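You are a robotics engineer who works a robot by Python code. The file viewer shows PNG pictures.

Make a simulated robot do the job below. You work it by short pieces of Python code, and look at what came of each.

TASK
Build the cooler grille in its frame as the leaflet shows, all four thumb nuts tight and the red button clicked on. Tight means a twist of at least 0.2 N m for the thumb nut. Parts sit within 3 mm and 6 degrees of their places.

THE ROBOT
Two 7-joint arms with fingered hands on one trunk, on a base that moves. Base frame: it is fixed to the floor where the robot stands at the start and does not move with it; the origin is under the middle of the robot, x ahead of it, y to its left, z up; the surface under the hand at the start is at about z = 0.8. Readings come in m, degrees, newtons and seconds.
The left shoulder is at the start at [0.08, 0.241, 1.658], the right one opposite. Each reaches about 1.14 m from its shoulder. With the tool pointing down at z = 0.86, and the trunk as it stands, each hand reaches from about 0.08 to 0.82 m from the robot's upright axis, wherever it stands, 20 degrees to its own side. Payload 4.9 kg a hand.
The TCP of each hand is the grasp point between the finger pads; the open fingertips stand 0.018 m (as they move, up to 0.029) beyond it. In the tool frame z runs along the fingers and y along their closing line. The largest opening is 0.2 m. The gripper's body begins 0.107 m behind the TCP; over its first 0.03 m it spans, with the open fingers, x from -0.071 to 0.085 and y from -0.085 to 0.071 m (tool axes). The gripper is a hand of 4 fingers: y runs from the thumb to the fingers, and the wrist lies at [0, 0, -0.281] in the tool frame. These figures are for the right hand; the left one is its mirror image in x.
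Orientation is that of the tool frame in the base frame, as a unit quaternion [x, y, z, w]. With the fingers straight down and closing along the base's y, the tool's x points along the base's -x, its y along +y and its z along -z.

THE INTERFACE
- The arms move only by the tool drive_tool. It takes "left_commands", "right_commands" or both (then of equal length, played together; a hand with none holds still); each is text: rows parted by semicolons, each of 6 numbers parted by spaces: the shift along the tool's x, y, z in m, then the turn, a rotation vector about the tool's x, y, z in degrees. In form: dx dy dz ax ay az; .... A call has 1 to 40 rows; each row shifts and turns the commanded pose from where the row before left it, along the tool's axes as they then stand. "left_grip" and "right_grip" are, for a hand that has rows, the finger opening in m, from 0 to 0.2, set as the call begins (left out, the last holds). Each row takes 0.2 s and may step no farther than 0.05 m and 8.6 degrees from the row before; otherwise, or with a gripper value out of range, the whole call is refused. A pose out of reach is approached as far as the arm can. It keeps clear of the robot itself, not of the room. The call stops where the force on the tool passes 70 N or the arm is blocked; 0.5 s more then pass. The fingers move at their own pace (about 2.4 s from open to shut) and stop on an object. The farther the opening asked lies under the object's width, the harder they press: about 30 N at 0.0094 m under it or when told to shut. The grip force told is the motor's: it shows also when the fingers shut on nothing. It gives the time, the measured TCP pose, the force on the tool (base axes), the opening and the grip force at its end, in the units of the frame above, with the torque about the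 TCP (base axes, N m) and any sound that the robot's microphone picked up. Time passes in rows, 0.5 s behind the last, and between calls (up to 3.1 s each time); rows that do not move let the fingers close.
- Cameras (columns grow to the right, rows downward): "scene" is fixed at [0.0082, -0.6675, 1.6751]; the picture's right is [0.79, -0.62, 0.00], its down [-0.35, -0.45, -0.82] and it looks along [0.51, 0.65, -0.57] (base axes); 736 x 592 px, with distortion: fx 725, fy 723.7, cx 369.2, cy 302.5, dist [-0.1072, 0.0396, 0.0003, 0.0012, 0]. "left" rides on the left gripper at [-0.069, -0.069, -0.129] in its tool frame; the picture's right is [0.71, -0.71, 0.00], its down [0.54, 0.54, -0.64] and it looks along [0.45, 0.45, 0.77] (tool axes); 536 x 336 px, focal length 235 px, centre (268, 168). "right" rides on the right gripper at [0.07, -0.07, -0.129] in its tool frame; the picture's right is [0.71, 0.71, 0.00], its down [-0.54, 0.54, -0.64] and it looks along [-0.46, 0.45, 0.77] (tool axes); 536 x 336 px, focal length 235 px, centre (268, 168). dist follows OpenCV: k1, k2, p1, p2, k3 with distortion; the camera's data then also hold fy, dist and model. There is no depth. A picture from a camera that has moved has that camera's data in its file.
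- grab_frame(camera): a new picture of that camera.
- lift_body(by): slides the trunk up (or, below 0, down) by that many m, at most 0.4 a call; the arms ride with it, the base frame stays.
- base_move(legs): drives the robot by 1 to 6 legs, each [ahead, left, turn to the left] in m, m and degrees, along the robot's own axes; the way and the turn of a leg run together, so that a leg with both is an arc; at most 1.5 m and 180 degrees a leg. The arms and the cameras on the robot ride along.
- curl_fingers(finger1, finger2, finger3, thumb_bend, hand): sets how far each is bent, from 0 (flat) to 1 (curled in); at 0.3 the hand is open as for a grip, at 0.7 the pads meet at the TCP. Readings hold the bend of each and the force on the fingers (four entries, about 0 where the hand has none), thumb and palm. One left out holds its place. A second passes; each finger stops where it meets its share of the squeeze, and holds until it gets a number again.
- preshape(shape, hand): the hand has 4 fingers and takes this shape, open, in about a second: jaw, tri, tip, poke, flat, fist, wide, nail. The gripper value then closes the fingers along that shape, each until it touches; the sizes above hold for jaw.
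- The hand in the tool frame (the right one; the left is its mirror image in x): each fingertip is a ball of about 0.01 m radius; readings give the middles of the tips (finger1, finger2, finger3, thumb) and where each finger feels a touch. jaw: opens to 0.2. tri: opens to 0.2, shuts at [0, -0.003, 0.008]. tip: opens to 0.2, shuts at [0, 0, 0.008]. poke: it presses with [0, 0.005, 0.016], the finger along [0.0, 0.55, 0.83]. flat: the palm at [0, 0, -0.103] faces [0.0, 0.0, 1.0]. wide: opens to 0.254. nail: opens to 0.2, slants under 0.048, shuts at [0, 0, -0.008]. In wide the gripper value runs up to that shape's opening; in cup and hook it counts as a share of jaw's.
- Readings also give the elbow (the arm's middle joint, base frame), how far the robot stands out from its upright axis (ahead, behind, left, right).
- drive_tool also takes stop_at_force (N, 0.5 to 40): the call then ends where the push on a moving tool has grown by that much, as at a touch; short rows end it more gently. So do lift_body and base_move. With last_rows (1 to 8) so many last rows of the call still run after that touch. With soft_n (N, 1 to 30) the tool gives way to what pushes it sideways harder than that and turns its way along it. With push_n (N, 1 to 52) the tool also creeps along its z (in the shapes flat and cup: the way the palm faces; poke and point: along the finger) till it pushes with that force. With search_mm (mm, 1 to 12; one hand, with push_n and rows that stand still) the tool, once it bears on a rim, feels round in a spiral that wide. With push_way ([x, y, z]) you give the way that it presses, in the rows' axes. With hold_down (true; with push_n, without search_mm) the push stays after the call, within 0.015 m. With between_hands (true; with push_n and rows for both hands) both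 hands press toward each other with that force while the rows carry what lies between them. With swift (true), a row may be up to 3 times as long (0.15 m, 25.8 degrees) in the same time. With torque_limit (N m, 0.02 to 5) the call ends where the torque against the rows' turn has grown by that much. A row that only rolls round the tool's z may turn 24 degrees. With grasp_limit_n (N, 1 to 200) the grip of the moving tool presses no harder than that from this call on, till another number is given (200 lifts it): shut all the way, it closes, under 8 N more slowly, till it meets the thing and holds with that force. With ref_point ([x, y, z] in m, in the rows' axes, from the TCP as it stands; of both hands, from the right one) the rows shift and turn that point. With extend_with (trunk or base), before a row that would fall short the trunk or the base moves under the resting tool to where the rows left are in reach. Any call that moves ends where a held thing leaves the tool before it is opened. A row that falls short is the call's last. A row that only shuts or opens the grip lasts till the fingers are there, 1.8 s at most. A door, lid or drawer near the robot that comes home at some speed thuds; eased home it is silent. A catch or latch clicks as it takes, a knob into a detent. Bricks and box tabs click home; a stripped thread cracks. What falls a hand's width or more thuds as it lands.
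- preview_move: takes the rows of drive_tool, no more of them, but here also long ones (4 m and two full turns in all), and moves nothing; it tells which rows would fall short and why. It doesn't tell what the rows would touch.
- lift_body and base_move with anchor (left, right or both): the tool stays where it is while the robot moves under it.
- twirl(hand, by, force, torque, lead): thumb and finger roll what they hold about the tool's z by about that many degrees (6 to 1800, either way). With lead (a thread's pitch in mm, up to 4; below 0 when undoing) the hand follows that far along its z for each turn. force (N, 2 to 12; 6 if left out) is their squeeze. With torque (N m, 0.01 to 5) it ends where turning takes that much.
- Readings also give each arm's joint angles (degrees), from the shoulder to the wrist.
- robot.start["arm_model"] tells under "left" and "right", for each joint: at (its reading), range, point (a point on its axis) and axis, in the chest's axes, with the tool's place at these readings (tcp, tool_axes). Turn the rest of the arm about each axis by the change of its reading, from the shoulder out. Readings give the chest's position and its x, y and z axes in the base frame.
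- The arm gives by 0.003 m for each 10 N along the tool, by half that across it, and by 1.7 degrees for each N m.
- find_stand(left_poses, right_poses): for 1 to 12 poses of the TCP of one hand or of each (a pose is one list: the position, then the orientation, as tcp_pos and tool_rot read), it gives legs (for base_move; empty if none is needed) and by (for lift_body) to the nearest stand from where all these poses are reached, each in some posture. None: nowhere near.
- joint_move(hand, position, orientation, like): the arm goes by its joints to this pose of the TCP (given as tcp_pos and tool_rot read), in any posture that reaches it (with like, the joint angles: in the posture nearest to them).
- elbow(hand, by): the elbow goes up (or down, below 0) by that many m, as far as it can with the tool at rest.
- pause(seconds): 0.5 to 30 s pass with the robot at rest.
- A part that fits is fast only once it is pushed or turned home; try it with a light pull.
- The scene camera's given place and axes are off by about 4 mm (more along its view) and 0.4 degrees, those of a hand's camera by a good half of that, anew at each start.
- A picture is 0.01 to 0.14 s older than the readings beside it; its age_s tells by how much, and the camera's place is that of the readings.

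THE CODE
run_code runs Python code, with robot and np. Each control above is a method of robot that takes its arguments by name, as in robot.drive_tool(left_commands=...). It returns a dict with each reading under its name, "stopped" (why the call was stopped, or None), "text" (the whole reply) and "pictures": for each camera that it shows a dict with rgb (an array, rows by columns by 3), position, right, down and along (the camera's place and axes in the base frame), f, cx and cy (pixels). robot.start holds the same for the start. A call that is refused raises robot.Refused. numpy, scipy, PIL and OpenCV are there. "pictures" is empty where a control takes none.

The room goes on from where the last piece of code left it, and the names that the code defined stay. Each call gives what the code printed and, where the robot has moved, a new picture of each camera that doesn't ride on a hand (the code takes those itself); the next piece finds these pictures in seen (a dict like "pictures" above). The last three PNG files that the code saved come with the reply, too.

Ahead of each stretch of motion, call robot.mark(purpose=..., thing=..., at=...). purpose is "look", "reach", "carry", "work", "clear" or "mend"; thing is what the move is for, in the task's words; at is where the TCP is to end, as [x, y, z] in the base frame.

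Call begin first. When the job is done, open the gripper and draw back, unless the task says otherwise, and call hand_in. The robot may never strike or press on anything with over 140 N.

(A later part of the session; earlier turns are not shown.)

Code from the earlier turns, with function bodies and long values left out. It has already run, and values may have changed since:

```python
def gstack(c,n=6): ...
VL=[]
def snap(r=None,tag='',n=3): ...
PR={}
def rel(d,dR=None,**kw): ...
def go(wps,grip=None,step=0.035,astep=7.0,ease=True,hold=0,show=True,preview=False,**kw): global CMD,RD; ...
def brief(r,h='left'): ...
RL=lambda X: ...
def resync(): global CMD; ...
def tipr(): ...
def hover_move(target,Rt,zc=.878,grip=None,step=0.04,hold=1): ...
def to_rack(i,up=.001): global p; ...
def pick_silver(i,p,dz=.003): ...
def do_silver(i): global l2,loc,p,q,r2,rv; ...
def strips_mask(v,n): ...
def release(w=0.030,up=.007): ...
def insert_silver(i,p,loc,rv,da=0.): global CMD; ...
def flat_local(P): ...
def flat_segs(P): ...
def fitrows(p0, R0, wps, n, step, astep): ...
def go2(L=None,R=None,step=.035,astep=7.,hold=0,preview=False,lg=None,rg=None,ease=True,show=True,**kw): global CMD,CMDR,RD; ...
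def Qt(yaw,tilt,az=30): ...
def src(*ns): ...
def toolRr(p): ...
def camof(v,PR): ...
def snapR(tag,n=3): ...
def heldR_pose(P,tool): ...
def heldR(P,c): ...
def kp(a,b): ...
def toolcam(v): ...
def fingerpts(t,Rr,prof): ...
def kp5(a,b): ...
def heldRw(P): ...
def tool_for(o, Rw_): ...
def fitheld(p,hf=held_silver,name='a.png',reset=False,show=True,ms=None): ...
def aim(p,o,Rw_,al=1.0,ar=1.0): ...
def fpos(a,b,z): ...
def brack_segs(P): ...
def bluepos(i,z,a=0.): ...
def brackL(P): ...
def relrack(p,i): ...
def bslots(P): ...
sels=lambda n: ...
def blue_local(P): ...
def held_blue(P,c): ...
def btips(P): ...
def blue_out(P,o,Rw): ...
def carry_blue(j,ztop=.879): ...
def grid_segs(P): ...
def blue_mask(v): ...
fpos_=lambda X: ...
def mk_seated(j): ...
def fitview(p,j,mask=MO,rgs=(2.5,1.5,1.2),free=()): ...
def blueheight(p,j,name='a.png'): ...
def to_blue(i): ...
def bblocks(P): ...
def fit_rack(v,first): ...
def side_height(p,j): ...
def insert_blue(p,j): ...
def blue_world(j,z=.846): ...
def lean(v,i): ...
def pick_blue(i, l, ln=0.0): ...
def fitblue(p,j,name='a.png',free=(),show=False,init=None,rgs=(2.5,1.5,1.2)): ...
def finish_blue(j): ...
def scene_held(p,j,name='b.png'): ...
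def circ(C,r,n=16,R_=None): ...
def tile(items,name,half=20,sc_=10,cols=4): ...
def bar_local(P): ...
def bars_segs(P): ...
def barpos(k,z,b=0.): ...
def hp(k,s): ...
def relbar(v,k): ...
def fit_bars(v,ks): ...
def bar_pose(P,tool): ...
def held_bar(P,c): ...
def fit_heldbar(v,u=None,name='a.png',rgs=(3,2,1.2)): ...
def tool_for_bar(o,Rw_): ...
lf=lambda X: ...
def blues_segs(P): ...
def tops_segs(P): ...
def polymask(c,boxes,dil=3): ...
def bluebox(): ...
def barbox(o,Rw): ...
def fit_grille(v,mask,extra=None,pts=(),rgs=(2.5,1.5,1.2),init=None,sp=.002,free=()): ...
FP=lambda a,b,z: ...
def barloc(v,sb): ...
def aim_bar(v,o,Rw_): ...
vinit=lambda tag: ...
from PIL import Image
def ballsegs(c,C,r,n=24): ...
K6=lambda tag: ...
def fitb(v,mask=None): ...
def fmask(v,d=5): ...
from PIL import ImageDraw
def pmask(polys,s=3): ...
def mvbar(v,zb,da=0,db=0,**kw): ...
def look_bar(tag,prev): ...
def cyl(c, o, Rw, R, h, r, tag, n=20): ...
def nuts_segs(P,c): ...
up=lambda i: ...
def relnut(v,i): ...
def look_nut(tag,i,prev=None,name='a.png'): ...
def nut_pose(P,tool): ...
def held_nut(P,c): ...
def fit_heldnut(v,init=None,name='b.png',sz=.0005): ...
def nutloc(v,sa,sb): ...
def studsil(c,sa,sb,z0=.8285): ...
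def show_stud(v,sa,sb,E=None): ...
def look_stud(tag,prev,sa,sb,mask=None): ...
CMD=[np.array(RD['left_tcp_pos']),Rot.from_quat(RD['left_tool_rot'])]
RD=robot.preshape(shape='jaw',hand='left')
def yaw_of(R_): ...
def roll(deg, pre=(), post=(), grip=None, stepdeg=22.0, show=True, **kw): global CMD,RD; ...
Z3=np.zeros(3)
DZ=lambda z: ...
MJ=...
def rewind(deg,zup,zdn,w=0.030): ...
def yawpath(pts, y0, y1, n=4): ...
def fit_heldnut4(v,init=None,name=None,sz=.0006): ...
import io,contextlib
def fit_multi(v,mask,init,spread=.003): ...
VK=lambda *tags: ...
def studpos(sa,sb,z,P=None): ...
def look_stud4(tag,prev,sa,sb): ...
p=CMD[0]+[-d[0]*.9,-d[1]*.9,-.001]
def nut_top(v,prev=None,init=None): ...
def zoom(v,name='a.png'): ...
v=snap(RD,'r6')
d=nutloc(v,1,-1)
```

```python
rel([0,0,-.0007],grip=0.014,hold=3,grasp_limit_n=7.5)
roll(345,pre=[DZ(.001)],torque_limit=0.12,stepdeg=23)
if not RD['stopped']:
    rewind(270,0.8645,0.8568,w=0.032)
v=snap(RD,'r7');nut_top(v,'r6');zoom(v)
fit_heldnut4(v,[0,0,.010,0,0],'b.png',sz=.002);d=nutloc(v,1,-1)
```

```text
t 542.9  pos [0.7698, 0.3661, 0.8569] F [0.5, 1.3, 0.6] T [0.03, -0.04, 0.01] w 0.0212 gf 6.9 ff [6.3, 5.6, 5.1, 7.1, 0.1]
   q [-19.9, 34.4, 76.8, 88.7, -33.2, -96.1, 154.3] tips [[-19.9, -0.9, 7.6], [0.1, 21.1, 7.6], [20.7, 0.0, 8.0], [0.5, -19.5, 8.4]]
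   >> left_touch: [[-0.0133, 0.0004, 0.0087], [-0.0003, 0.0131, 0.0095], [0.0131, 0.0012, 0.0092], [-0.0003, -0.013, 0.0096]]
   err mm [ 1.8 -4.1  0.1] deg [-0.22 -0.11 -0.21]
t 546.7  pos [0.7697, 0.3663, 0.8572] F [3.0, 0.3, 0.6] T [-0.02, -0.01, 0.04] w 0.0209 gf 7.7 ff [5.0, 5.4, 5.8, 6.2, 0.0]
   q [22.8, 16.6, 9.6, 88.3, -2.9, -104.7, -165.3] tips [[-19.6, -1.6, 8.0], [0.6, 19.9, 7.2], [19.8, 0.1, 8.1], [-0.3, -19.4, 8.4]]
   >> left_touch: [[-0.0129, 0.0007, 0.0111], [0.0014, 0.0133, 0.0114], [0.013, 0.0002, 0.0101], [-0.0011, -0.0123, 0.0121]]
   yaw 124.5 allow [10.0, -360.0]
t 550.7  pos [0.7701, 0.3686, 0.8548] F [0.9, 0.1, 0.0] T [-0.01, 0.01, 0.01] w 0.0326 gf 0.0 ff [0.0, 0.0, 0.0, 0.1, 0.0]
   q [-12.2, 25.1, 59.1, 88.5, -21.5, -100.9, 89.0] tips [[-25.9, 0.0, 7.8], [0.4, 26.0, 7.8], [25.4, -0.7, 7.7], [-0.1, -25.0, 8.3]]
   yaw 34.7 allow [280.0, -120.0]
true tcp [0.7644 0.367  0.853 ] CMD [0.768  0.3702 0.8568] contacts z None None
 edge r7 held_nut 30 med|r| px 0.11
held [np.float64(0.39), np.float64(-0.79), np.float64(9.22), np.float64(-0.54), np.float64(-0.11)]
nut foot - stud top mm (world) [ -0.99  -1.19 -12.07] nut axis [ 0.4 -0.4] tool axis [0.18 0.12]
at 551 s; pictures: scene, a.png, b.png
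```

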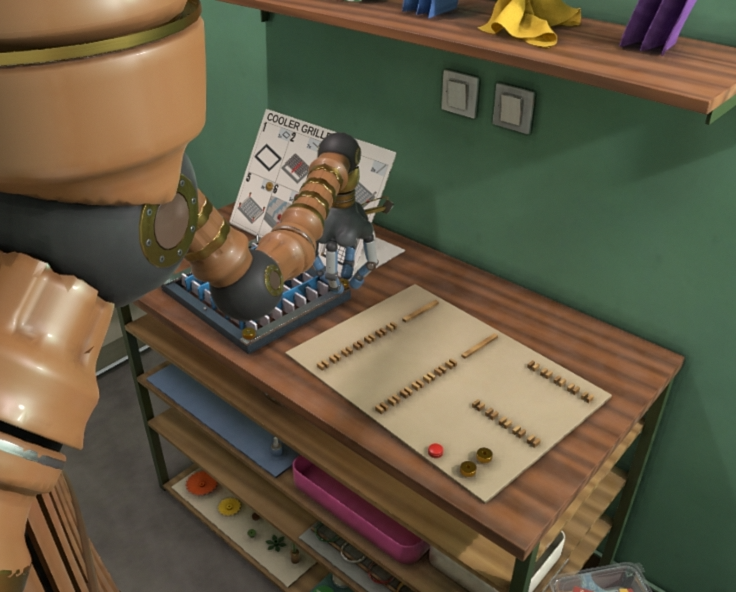

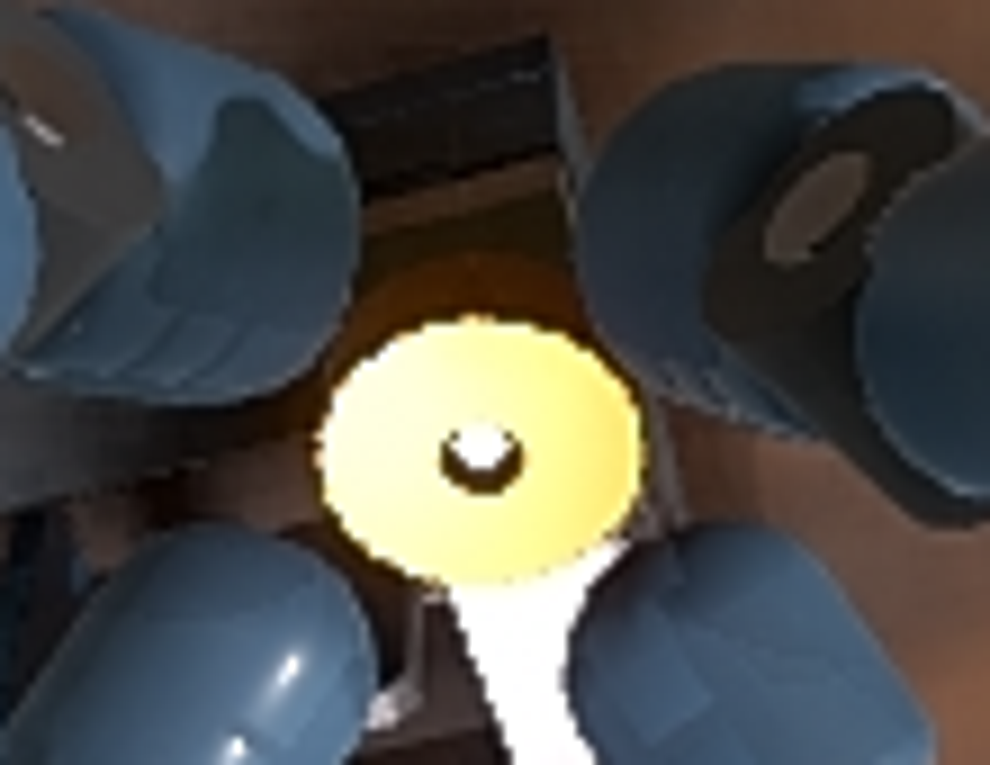

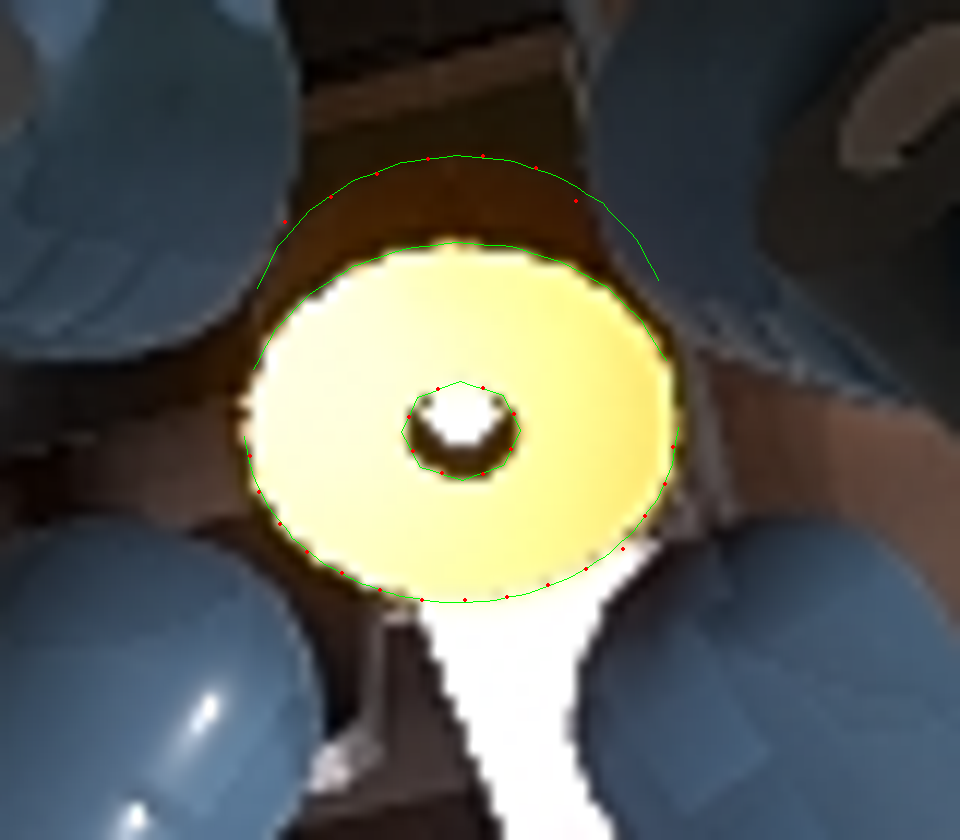

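```python
rel([0,0,-.0004],grip=0.014,hold=3,grasp_limit_n=7.5)
roll(270,pre=[DZ(.0008)],torque_limit=0.10,stepdeg=18)
v=snap(RD,'r8');nut_top(v,'r7');zoom(v)
```

```text
t 552.2  pos [0.77, 0.3687, 0.8545] F [-0.1, 0.2, 0.0] T [-0.02, 0.02, -0.02] w 0.0243 gf 7.0 ff [5.9, 5.4, 6.1, 5.1, 0.1]
   q [-12.2, 25.1, 59.1, 88.5, -21.5, -100.9, 88.9] tips [[-19.5, -0.5, 7.7], [-0.2, 19.8, 7.2], [20.7, -0.2, 7.0], [0.1, -20.7, 6.5]]
   >> left_touch: [[-0.012, 0.0004, 0.009], [0.0003, 0.0131, 0.0095], [0.0137, -0.0014, 0.0088], [0.0002, -0.0127, 0.0085]]
   err mm [ 2.  -1.5 -1.9] deg [-0.27 -0.05 -0.45]
t 556.2  pos [0.7685, 0.3665, 0.8609] F [-2.0, -0.3, 5.8] T [-0.01, 0.02, 0.05] w 0.0221 gf 7.1 ff [5.1, 3.3, 5.5, 0.0, 0.0]
   q [22.3, 16.3, 10.0, 88.9, -3.1, -104.7, -165.4] tips [[-14.4, -0.6, 5.1], [-0.2, 13.9, 5.2], [15.1, -0.6, 4.3], [0.1, -13.9, 4.1]]
   >> left_touch: [[-0.0113, -0.0028, 0.0146], [-0.0022, 0.0115, 0.0152], [0.012, 0.0012, 0.0149], -]
   yaw 124.3 allow [10.0, -360.0]
true tcp [0.7642 0.3668 0.8548] CMD [0.768  0.3702 0.8572] contacts z [0.8403 0.8397 0.8397] 0.8399
at 557 s; pictures: scene, a.png
```

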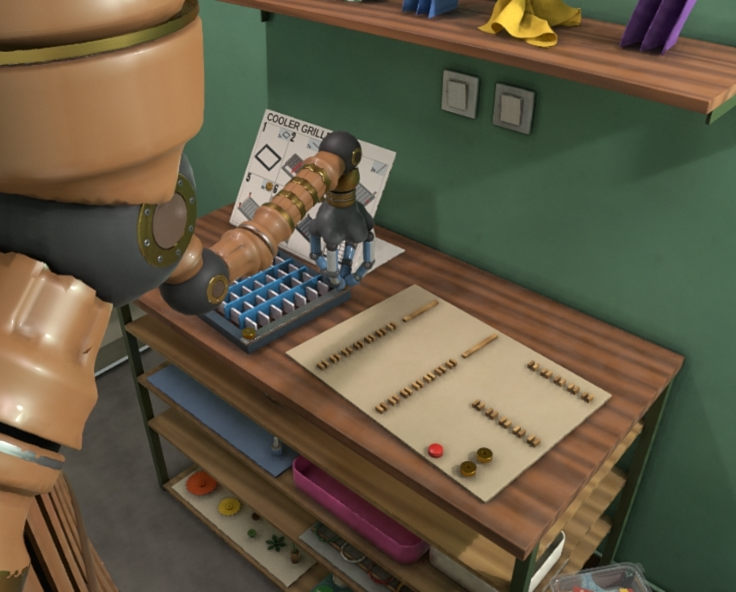

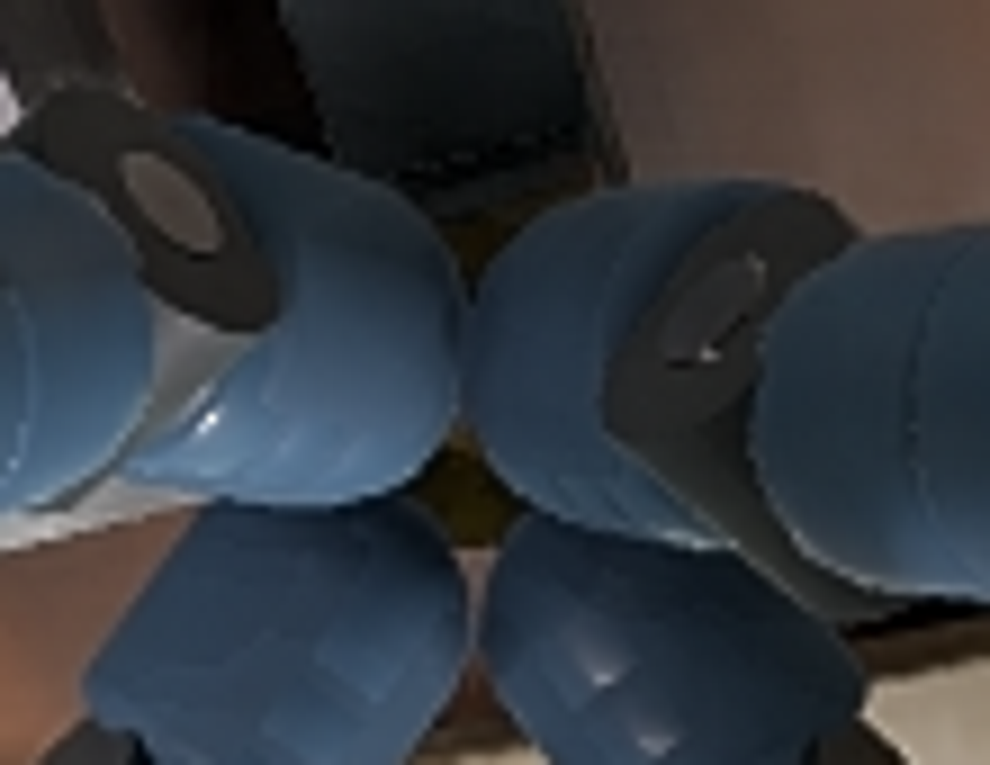

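```python
rewind(92,0.864,0.8545,w=0.029)
v=snap(RD,'r9');nut_top(v,'r6');zoom(v)
fit_heldnut4(v,[0,0,.009,0,0],'b.png',sz=.002);d=nutloc(v,1,-1)
```

```text
t 560.8  pos [0.7687, 0.3685, 0.8534] F [0.1, 0.3, 0.2] T [0.01, -0.01, -0.04] w 0.0298 gf 0.1 ff [0.0, 0.0, 0.1, 0.0, 0.0]
   q [10.7, 17.3, 25.2, 88.4, -7.4, -103.8, -77.3] tips [[-24.3, -0.1, 8.9], [-0.2, 23.9, 8.0], [24.2, -0.5, 7.4], [0.7, -24.0, 8.2]]
   yaw -143.5 allow [100.0, -290.0]
true tcp [0.7662 0.3679 0.8517] CMD [0.768  0.3702 0.8545] contacts z None None
 edge r9 held_nut 27 med|r| px 0.16
held [np.float64(-0.23), np.float64(0.17), np.float64(8.63), np.float64(0.66), np.float64(0.07)]
nut foot - stud top mm (world) [  0.58   0.39 -12.73] nut axis [ 0.6 -0.6] tool axis [ 0.29 -0.05]
at 561 s; pictures: scene, a.png, b.png
```

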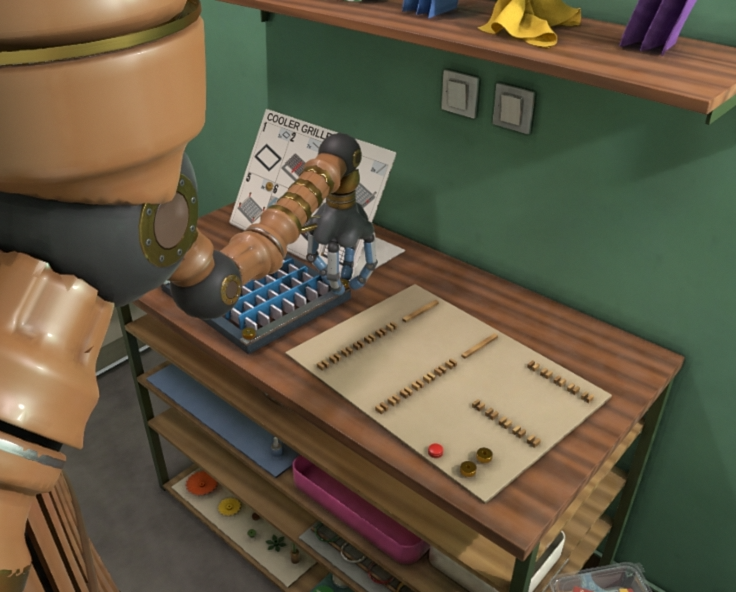

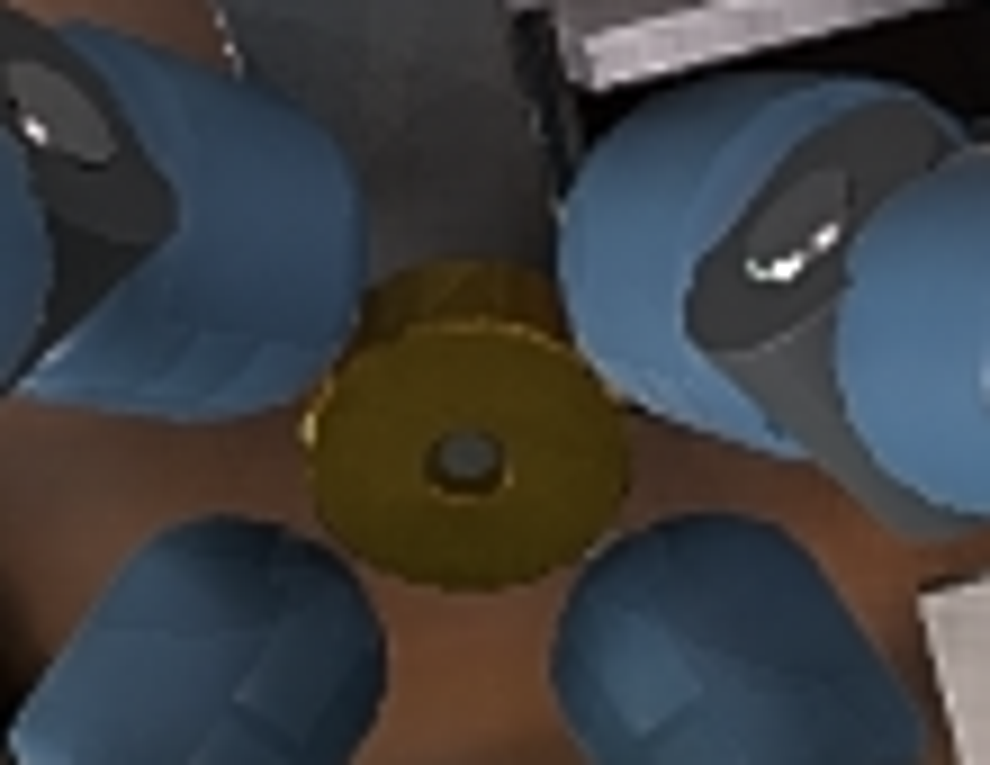

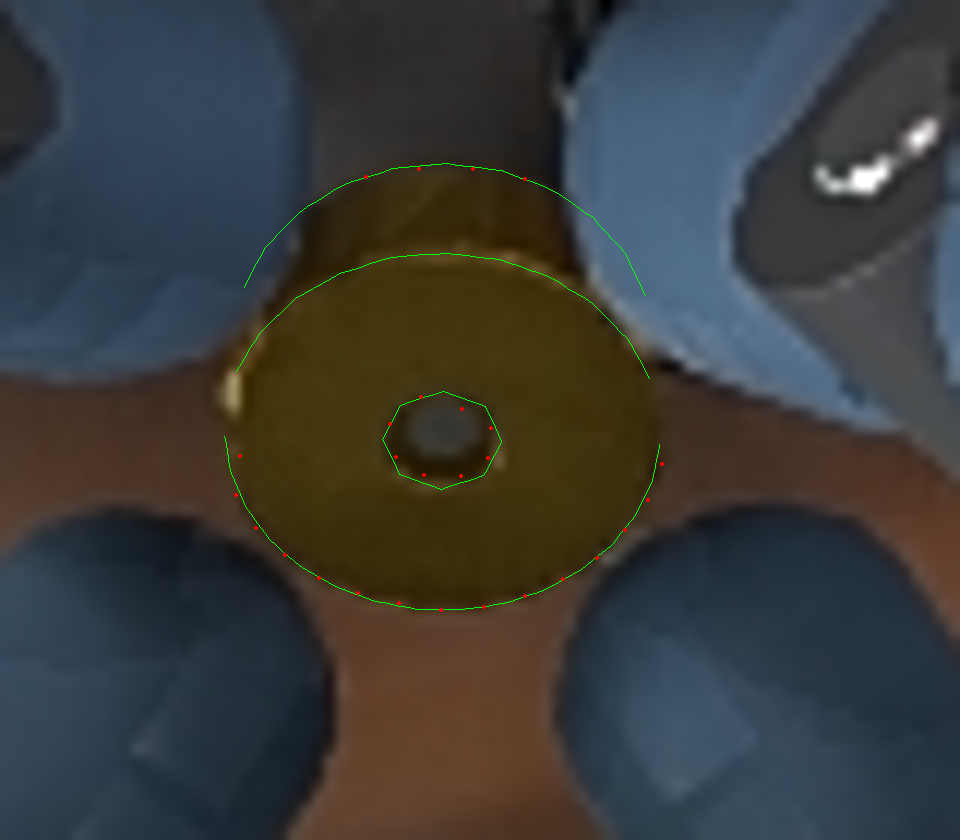

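```python
rel([-.0003,0,-.0018],grip=0.010,hold=3,grasp_limit_n=16)
roll(42,stepdeg=3,torque_limit=0.32)
r2=robot.pause(seconds=0.5);brief(r2)
```

```text
t 561.7  pos [0.7703, 0.3684, 0.8515] F [-0.3, -0.1, -0.4] T [-0.02, -0.02, 0.01] w 0.0203 gf 11.6 ff [10.2, 10.5, 10.2, 10.3, 0.0]
   q [10.8, 17.3, 25.2, 88.1, -7.3, -103.5, -77.4] tips [[-18.6, 0.3, 7.7], [0.4, 20.3, 6.6], [19.4, 0.2, 8.3], [-0.3, -18.7, 8.3]]
   >> left_touch: [[-0.0119, 0.0001, 0.0081], [0.0004, 0.0121, 0.0064], [0.0119, 0.0002, 0.008], [0.0, -0.0122, 0.0078]]
   err mm [ 2.6 -1.8 -1.2] deg [-0.08  0.13 -0.64]
t 564.8  pos [0.7706, 0.3682, 0.8513] F [0.2, -0.2, 0.2] T [-0.04, 0.01, 0.02] w 0.0208 gf 11.7 ff [10.7, 11.9, 10.2, 10.7, 0.1]
   q [16.1, 16.8, 18.2, 87.9, -5.4, -103.7, -117.0] tips [[-18.6, 0.3, 7.7], [0.4, 19.9, 7.7], [19.4, 0.2, 8.3], [-0.4, -18.3, 5.9]]
   >> left_touch: [[-0.0116, -0.0002, 0.0081], [-0.0006, 0.0119, 0.0083], [0.0128, -0.0006, 0.0077], [0.0008, -0.0111, 0.0073]]
   yaw 175.0 allow [60.0, -340.0]
t 565.3  pos [0.7705, 0.3683, 0.8512] F [1.6, 0.6, 0.6] T [-0.03, 0.03, 0.05] w 0.0214 gf 10.7 ff [9.9, 10.5, 9.6, 10.6, 0.0]
   q [16.0, 16.7, 18.2, 88.0, -5.4, -103.6, -116.9] tips [[-18.6, 0.3, 7.7], [-0.1, 19.1, 7.1], [19.2, -0.8, 6.9], [-0.4, -18.3, 5.9]]
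   >> left_touch: [[-0.0111, -0.0003, 0.0078], [0.0004, 0.0121, 0.0072], [0.012, -0.0006, 0.0067], [-0.0001, -0.012, 0.0065]]
at 565 s; pictures: scene
```

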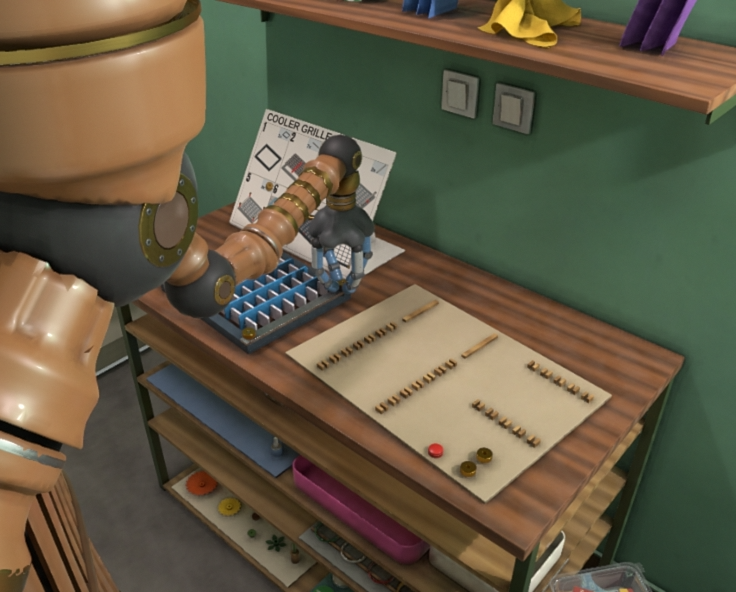

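```python
def low_stroke(back,fwd,lim=0.32,N=16):
    roll(-back,pre=[Z3,DZ(.002)],post=[DZ(-.002)],grip=0.028,stepdeg=14,grasp_limit_n=200)
    rel([0,0,0],grip=0.010,hold=3,grasp_limit_n=N)
    roll(fwd,stepdeg=3,torque_limit=lim)
    r2=robot.pause(seconds=0.5);brief(r2);return r2
r2=low_stroke(42,42)
```

```text
t 567.5  pos [0.7699, 0.3689, 0.8515] F [0.3, -0.4, -0.3] T [0.01, 0.01, -0.02] w 0.0269 gf 0.0 ff [0.1, 0.1, 0.0, 0.1, 0.0]
   q [11.8, 17.1, 23.8, 88.2, -7.0, -103.4, -76.6] tips [[-24.2, 0.1, 8.0], [0.6, 22.6, 8.0], [23.8, 0.2, 8.0], [-0.2, -22.8, 8.0]]
   yaw -143.3 allow [100.0, -290.0]
t 569.3  pos [0.7692, 0.3677, 0.8504] F [2.0, 1.7, 0.2] T [0.01, -0.06, -0.02] w 0.0192 gf 16.0 ff [12.9, 14.4, 14.9, 14.3, 0.0]
   q [11.8, 17.0, 23.8, 88.3, -7.0, -103.3, -76.7] tips [[-18.5, -0.2, 8.0], [-0.2, 20.1, 7.9], [18.8, 0.8, 7.6], [-0.1, -18.1, 7.8]]
   >> left_touch: [[-0.0117, -0.0012, 0.008], [0.0003, 0.0134, 0.0085], [0.0119, 0.0006, 0.0087], [-0.0007, -0.0116, 0.0076]]
   err mm [ 1.5 -2.5 -2.3] deg [ 0.1  -0.05 -0.27]
t 572.4  pos [0.7708, 0.3681, 0.8511] F [1.9, 1.7, -0.1] T [0.04, -0.04, -0.01] w 0.0193 gf 15.7 ff [13.4, 14.2, 15.1, 14.6, 0.0]
   q [17.1, 16.4, 16.9, 88.3, -4.8, -103.5, -116.8] tips [[-18.5, -1.1, 7.8], [-0.2, 20.1, 7.9], [18.8, 0.8, 7.6], [-0.1, -18.1, 7.8]]
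   >> left_touch: [[-0.0122, -0.001, 0.0084], [-0.0001, 0.0124, 0.008], [0.0121, 0.0009, 0.008], [0.0004, -0.0113, 0.0083]]
   yaw 174.7 allow [60.0, -340.0]
t 572.9  pos [0.7708, 0.3681, 0.851] F [1.7, 2.1, 0.3] T [0.0, -0.02, 0.03] w 0.0193 gf 16.2 ff [13.3, 14.2, 15.0, 14.6, 0.0]
   q [17.1, 16.4, 16.9, 88.3, -4.8, -103.5, -116.9] tips [[-18.5, -1.1, 7.8], [-0.2, 20.1, 7.9], [18.8, 0.8, 7.6], [-0.1, -18.1, 7.8]]
   >> left_touch: [[-0.0125, -0.001, 0.0076], [-0.0003, 0.0131, 0.0078], [0.0116, 0.0003, 0.0082], [-0.0003, -0.0102, 0.008]]
at 573 s; pictures: scene
```

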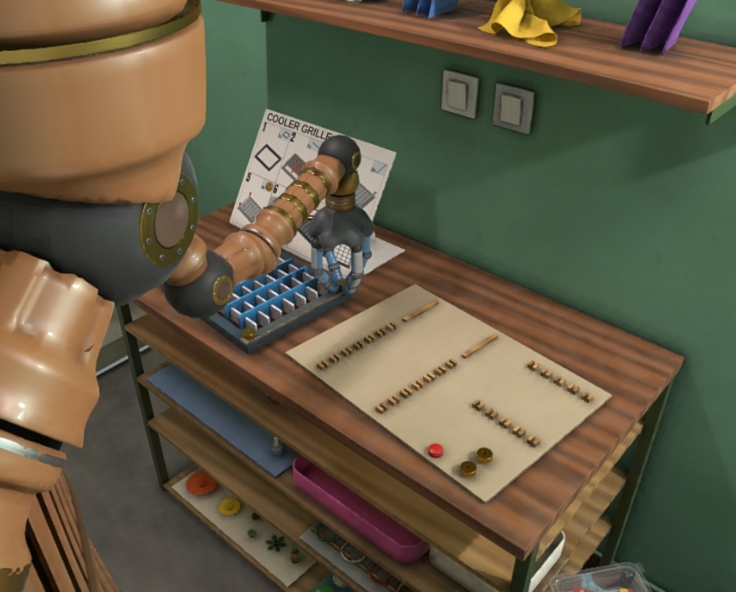

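```python
v=snap(RD,'r10',n=8)
byt_=lambda t:[p for p in VL if p['tag']==t][-1]
I=Image.new('RGB',(1500,1000));D=ImageDraw.Draw(I)
for i,t in enumerate(['q12','q13','q14','r6','r7','r9','r10']):
    p=byt_(t);im=np.asarray(p.get('rgbf',p['rgb'])).astype(float)[135:155,257:277];im=(im-im.min())/(im.max()-im.min())*255
    I.paste(Image.fromarray(im.astype(np.uint8)).resize((360,360),Image.BICUBIC),(370*(i%4),400*(i//4)+20));D.text((370*(i%4),400*(i//4)+5),t)
I.crop((0,0,1480,800)).save('a.png')
sc=gstack('scene',6);Image.fromarray(sc['rgb']).crop((230,240,380,360)).resize((1350,1080),Image.BICUBIC).save('c.png')
```

```text
at 573 s; pictures: a.png, c.png
```

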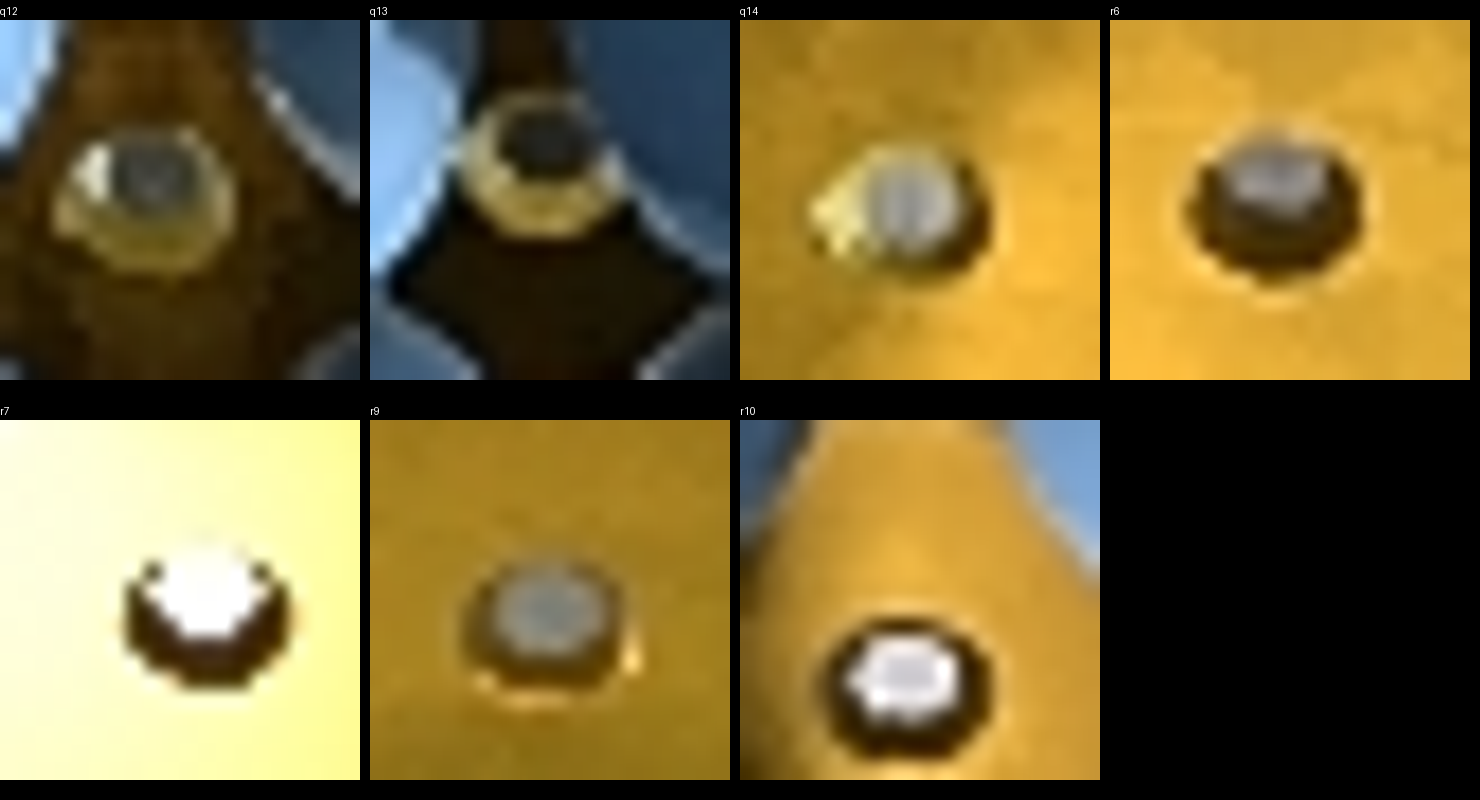

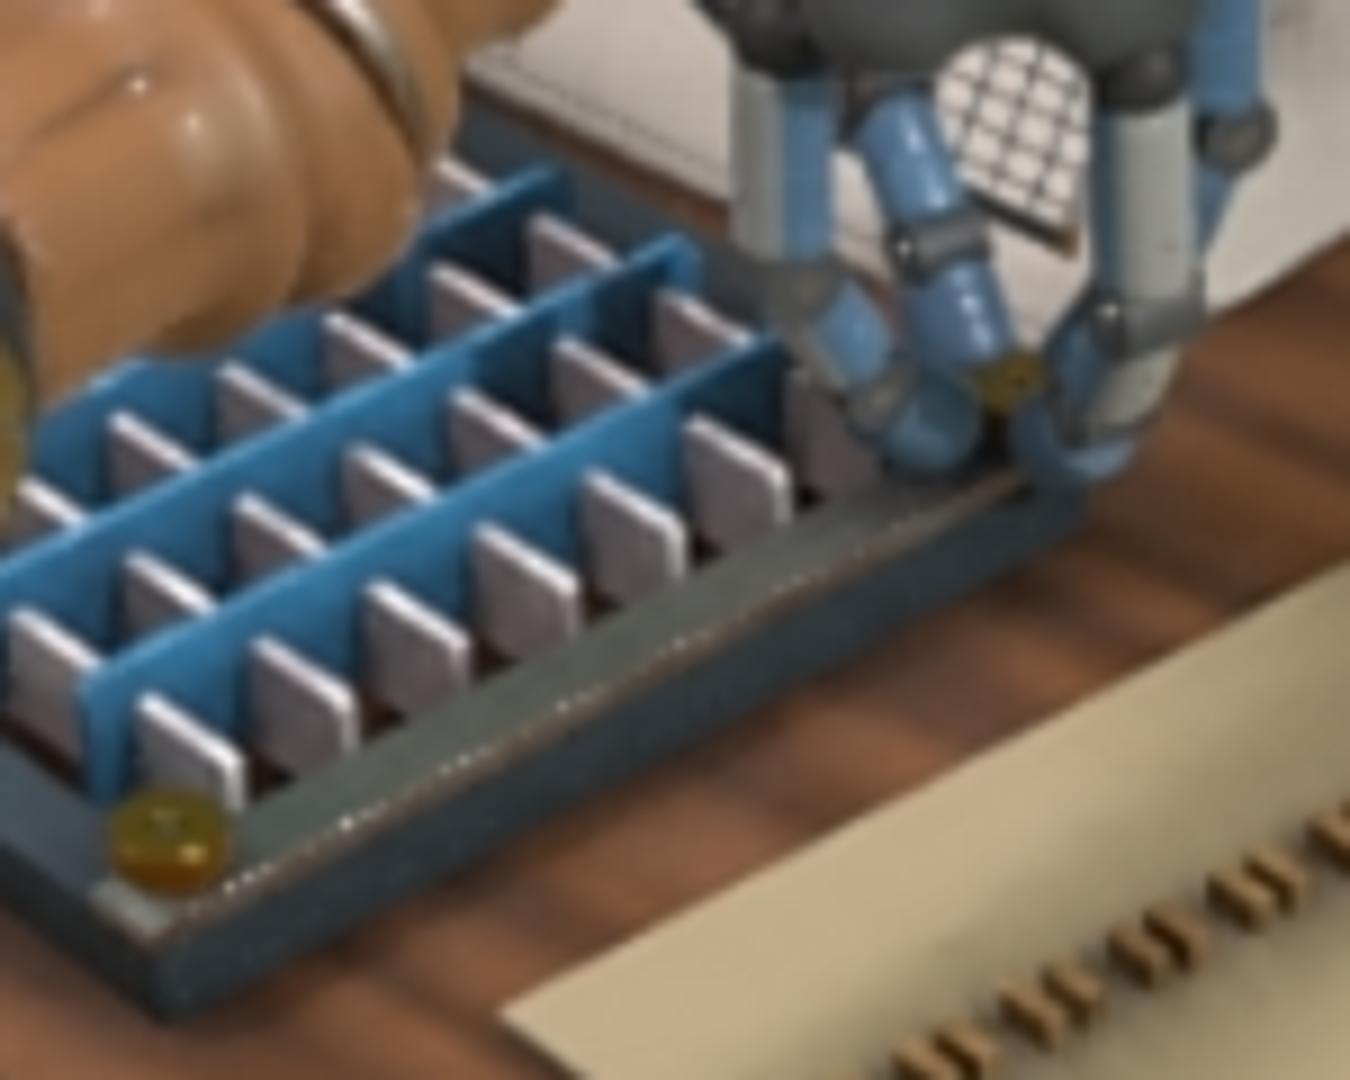

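```python
r2=low_stroke(43,43)
if r2['left_torque'][2]<0.25: r2=low_stroke(43 if not RD['stopped'] else 20,43)
```

```text
t 575.3  pos [0.7697, 0.3676, 0.8525] F [-0.4, 0.6, -1.1] T [0.01, -0.01, -0.01] w 0.0271 gf 0.1 ff [0.1, 0.0, 0.1, 0.0, 0.1]
   q [10.8, 17.2, 24.9, 88.3, -7.6, -103.6, -75.8] tips [[-23.6, 0.0, 7.8], [0.0, 23.2, 8.3], [23.2, -0.3, 7.8], [0.4, -24.1, 8.3]]
   yaw -142.3 allow [100.0, -290.0]
t 576.9  pos [0.769, 0.3669, 0.8497] F [-0.2, -0.7, 0.1] T [0.0, 0.0, 0.0] w 0.0193 gf 10.8 ff [9.4, 10.8, 10.5, 11.2, 0.0]
   q [10.8, 17.1, 24.9, 88.2, -7.6, -103.5, -75.9] tips [[-18.1, 0.1, 8.0], [-1.1, 19.3, 7.3], [19.4, -0.4, 8.0], [0.4, -18.7, 8.5]]
   >> left_touch: [[-0.0109, 0.0004, 0.008], [-0.0001, 0.012, 0.0076], [0.0135, 0.0003, 0.0074], [0.0011, -0.012, 0.0084]]
   err mm [ 1.3 -3.3 -3. ] deg [ 0.14  0.21 -0.44]
t 580.4  pos [0.7685, 0.3681, 0.8522] F [-1.2, 2.2, 0.9] T [0.03, 0.01, 0.03] w 0.018 gf 12.0 ff [9.1, 9.7, 10.0, 11.6, 0.1]
   q [16.3, 16.6, 17.7, 88.3, -5.4, -103.8, -117.0] tips [[-18.1, 0.1, 8.0], [-1.1, 19.3, 7.3], [19.4, -0.4, 8.0], [0.2, -18.8, 8.1]]
   >> left_touch: [[-0.0108, -0.0009, 0.0082], [-0.0004, 0.0123, 0.0075], [0.0124, -0.0005, 0.0081], [-0.0005, -0.0123, 0.0098]]
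   yaw 174.7 allow [60.0, -340.0]
t 580.9  pos [0.7686, 0.3682, 0.8519] F [-1.1, 2.5, -0.6] T [0.03, 0.03, 0.0] w 0.0183 gf 16.0 ff [12.9, 13.4, 14.0, 16.0, 0.0]
   q [16.2, 16.6, 17.7, 88.2, -5.4, -103.8, -116.9] tips [[-18.1, 0.1, 8.0], [-1.1, 19.3, 7.3], [19.4, -0.4, 8.0], [0.1, -18.9, 8.3]]
   >> left_touch: [[-0.0106, 0.0001, 0.0082], [0.0, 0.0116, 0.0083], [0.0132, -0.0004, 0.0074], [0.0003, -0.0121, 0.0078]]
t 583.2  pos [0.7701, 0.3661, 0.8534] F [-0.7, 0.1, 0.0] T [-0.01, 0.02, -0.01] w 0.028 gf 0.1 ff [0.0, 0.1, 0.2, 0.1, 0.1]
   q [11.7, 16.9, 23.5, 88.5, -7.1, -103.7, -75.3] tips [[-24.1, -0.4, 8.5], [0.1, 23.7, 7.5], [22.7, 0.2, 7.5], [-0.4, -23.7, 8.0]]
   yaw -142.1 allow [100.0, -290.0]
t 584.4  pos [0.7704, 0.3662, 0.853] F [1.6, 0.2, -0.8] T [0.07, -0.05, 0.02] w 0.021 gf 10.9 ff [8.9, 9.8, 11.4, 9.5, 0.1]
   q [11.7, 16.9, 23.4, 88.5, -7.1, -103.6, -75.4] tips [[-17.9, 0.6, 8.1], [-0.3, 18.9, 8.0], [19.9, -0.1, 8.5], [-0.5, -19.1, 6.5]]
   >> left_touch: [[-0.0111, -0.0015, 0.0078], [-0.0009, 0.0119, 0.0078], [0.0126, 0.0011, 0.008], [0.0001, -0.0115, 0.0079]]
   err mm [ 2.7 -4.   0.3] deg [ 0.32  0.03 -0.44]
t 587.7  pos [0.7688, 0.366, 0.8528] F [-0.2, 1.2, -0.2] T [0.03, -0.03, 0.03] w 0.0217 gf 11.1 ff [9.2, 9.2, 12.0, 10.2, 0.0]
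   q [15.6, 16.7, 18.7, 88.3, -5.5, -104.1, -117.2] tips [[-17.9, 0.6, 8.1], [-0.3, 18.9, 8.0], [19.9, -0.1, 8.5], [-0.5, -19.1, 6.5]]
   >> left_touch: [[-0.0111, -0.0013, 0.0077], [-0.0001, 0.0119, 0.0083], [0.0136, 0.0011, 0.0083], [0.0017, -0.013, 0.0079]]
   yaw 174.7 allow [60.0, -340.0]
t 588.2  pos [0.7689, 0.366, 0.8529] F [0.2, 1.5, 0.3] T [0.01, -0.06, 0.03] w 0.0216 gf 11.4 ff [8.7, 9.0, 11.4, 10.2, 0.0]
   q [15.6, 16.7, 18.7, 88.3, -5.5, -104.1, -117.1] tips [[-17.9, 0.6, 8.1], [-0.3, 18.9, 8.0], [19.9, -0.1, 8.5], [0.1, -20.1, 7.1]]
   >> left_touch: [[-0.0115, -0.0012, 0.0083], [-0.0011, 0.0118, 0.0083], [0.0133, 0.0009, 0.0082], [0.0017, -0.0131, 0.0083]]
at 588 s; pictures: scene
```

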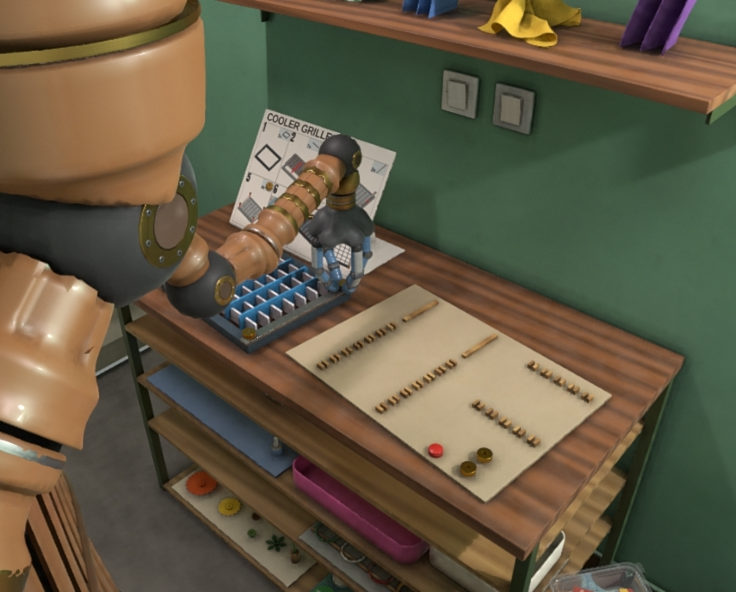

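```python
v=snap(RD,'r11',n=8)
def holes(tags,name='a.png'):
    I=Image.new('RGB',(1480,400*((len(tags)+3)//4)));D=ImageDraw.Draw(I)
    for i,t in enumerate(tags):
        p=byt_(t);im=np.asarray(p.get('rgbf',p['rgb'])).astype(float)[137:157,257:277];im=(im-im.min())/(im.max()-im.min())*255
        I.paste(Image.fromarray(im.astype(np.uint8)).resize((360,360),Image.BICUBIC),(370*(i%4),400*(i//4)+20));D.text((370*(i%4),400*(i//4)+5),t)
    I.save(name)
holes(['q14','r9','r10','r11']);zoom(v,'b.png');zoom(byt_('r10'),'c.png')
```

```text
at 588 s; pictures: a.png, b.png, c.png
```

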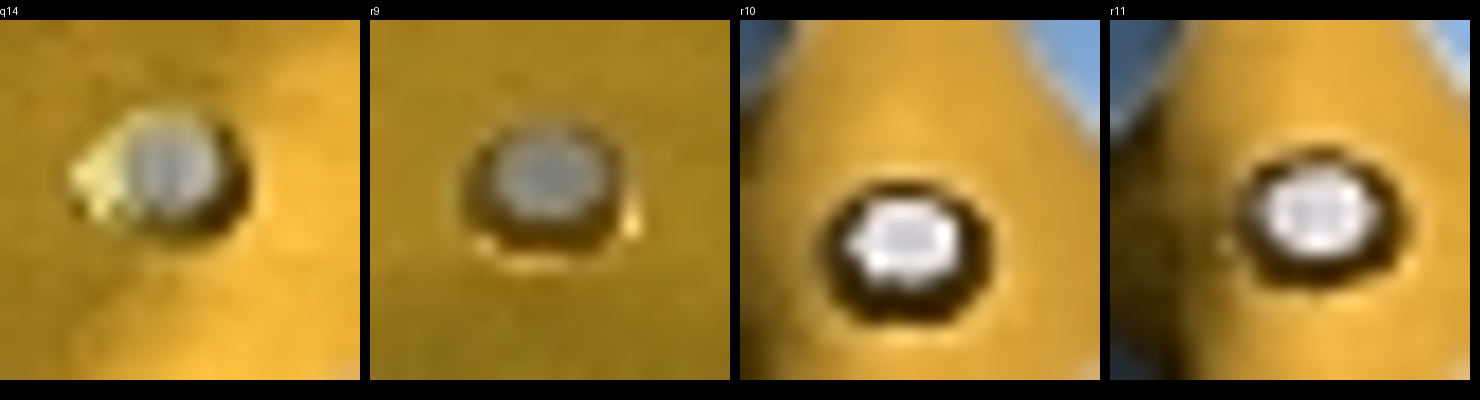

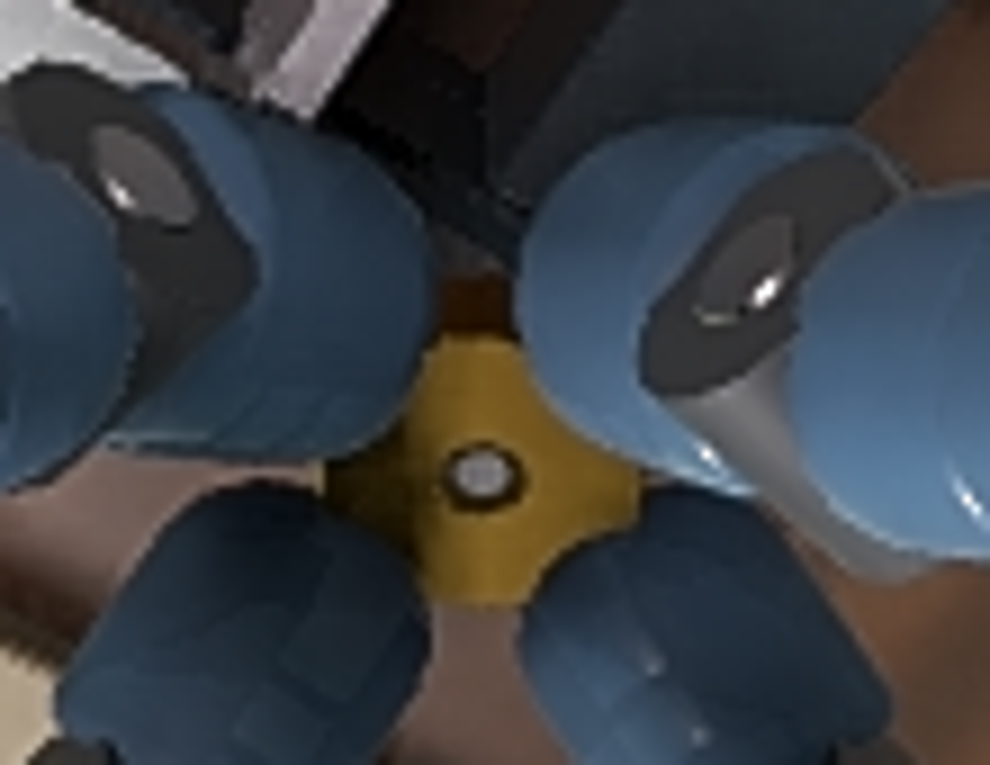

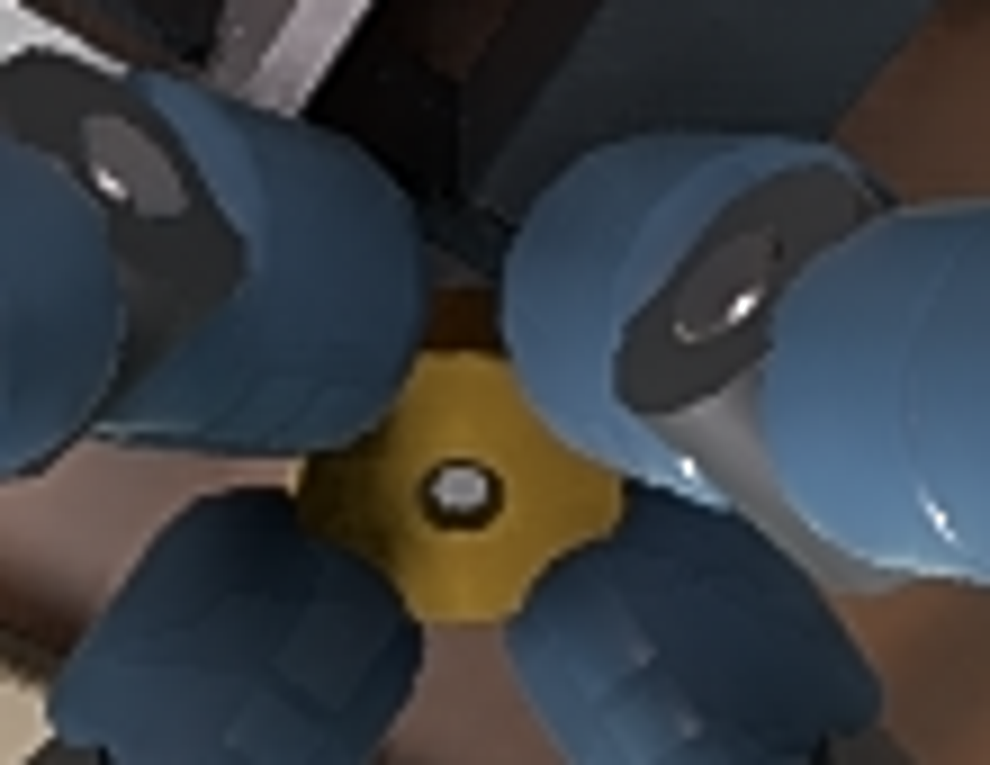

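```python
r2=low_stroke(43,43)
v=snap(RD,'r12',n=6);holes(['q14','r10','r11','r12'])
```

```text
t 591.1  pos [0.7704, 0.3681, 0.8523] F [-0.8, -0.3, -0.9] T [0.01, 0.01, 0.03] w 0.028 gf 0.1 ff [0.0, 0.0, 0.1, 0.0, 0.0]
   q [11.3, 17.3, 24.5, 88.2, -7.2, -103.6, -76.0] tips [[-23.3, -0.4, 7.6], [-0.5, 23.2, 7.7], [23.9, -0.1, 8.4], [-0.6, -23.2, 8.4]]
   yaw -142.3 allow [100.0, -290.0]
t 593.2  pos [0.7685, 0.3671, 0.8503] F [0.4, -1.0, 0.6] T [0.02, -0.02, 0.07] w 0.0207 gf 16.5 ff [14.0, 14.3, 13.6, 13.5, 0.1]
   q [11.3, 17.2, 24.5, 88.2, -7.2, -103.6, -75.9] tips [[-19.0, -0.3, 8.5], [0.3, 18.9, 8.1], [19.0, -0.3, 8.4], [0.0, -18.9, 6.7]]
   >> left_touch: [[-0.012, -0.0015, 0.008], [-0.0004, 0.0122, 0.0085], [0.0127, 0.0014, 0.0083], [0.0007, -0.0122, 0.0072]]
   err mm [ 0.8 -3.1 -2.4] deg [-0.08  0.13 -0.3 ]
t 596.5  pos [0.7684, 0.3672, 0.8502] F [1.6, -0.1, 0.6] T [0.05, -0.04, 0.13] w 0.0201 gf 16.1 ff [13.2, 13.8, 15.8, 14.4, 0.1]
   q [16.6, 16.5, 17.4, 88.3, -5.1, -103.8, -116.7] tips [[-18.2, 1.0, 7.8], [0.7, 19.4, 8.3], [19.1, -1.2, 7.4], [0.4, -18.4, 7.6]]
   >> left_touch: [[-0.0118, -0.0014, 0.0077], [0.0001, 0.012, 0.008], [0.0128, 0.0001, 0.0086], [0.0008, -0.0119, 0.0077]]
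   yaw 175.0 allow [60.0, -340.0]
t 597.0  pos [0.7684, 0.3672, 0.8502] F [2.1, 1.1, -0.1] T [0.03, -0.03, 0.14] w 0.0201 gf 15.7 ff [13.4, 13.4, 15.8, 14.4, 0.0]
   q [16.6, 16.5, 17.4, 88.3, -5.1, -103.7, -116.7] tips [[-18.2, 1.0, 7.8], [0.7, 19.4, 8.3], [19.1, -1.2, 7.4], [0.4, -18.4, 7.6]]
   >> left_touch: [[-0.0121, -0.0002, 0.0084], [0.0005, 0.0122, 0.0076], [0.0129, -0.0005, 0.0079], [0.001, -0.0114, 0.0078]]
at 597 s; pictures: scene, a.png
```

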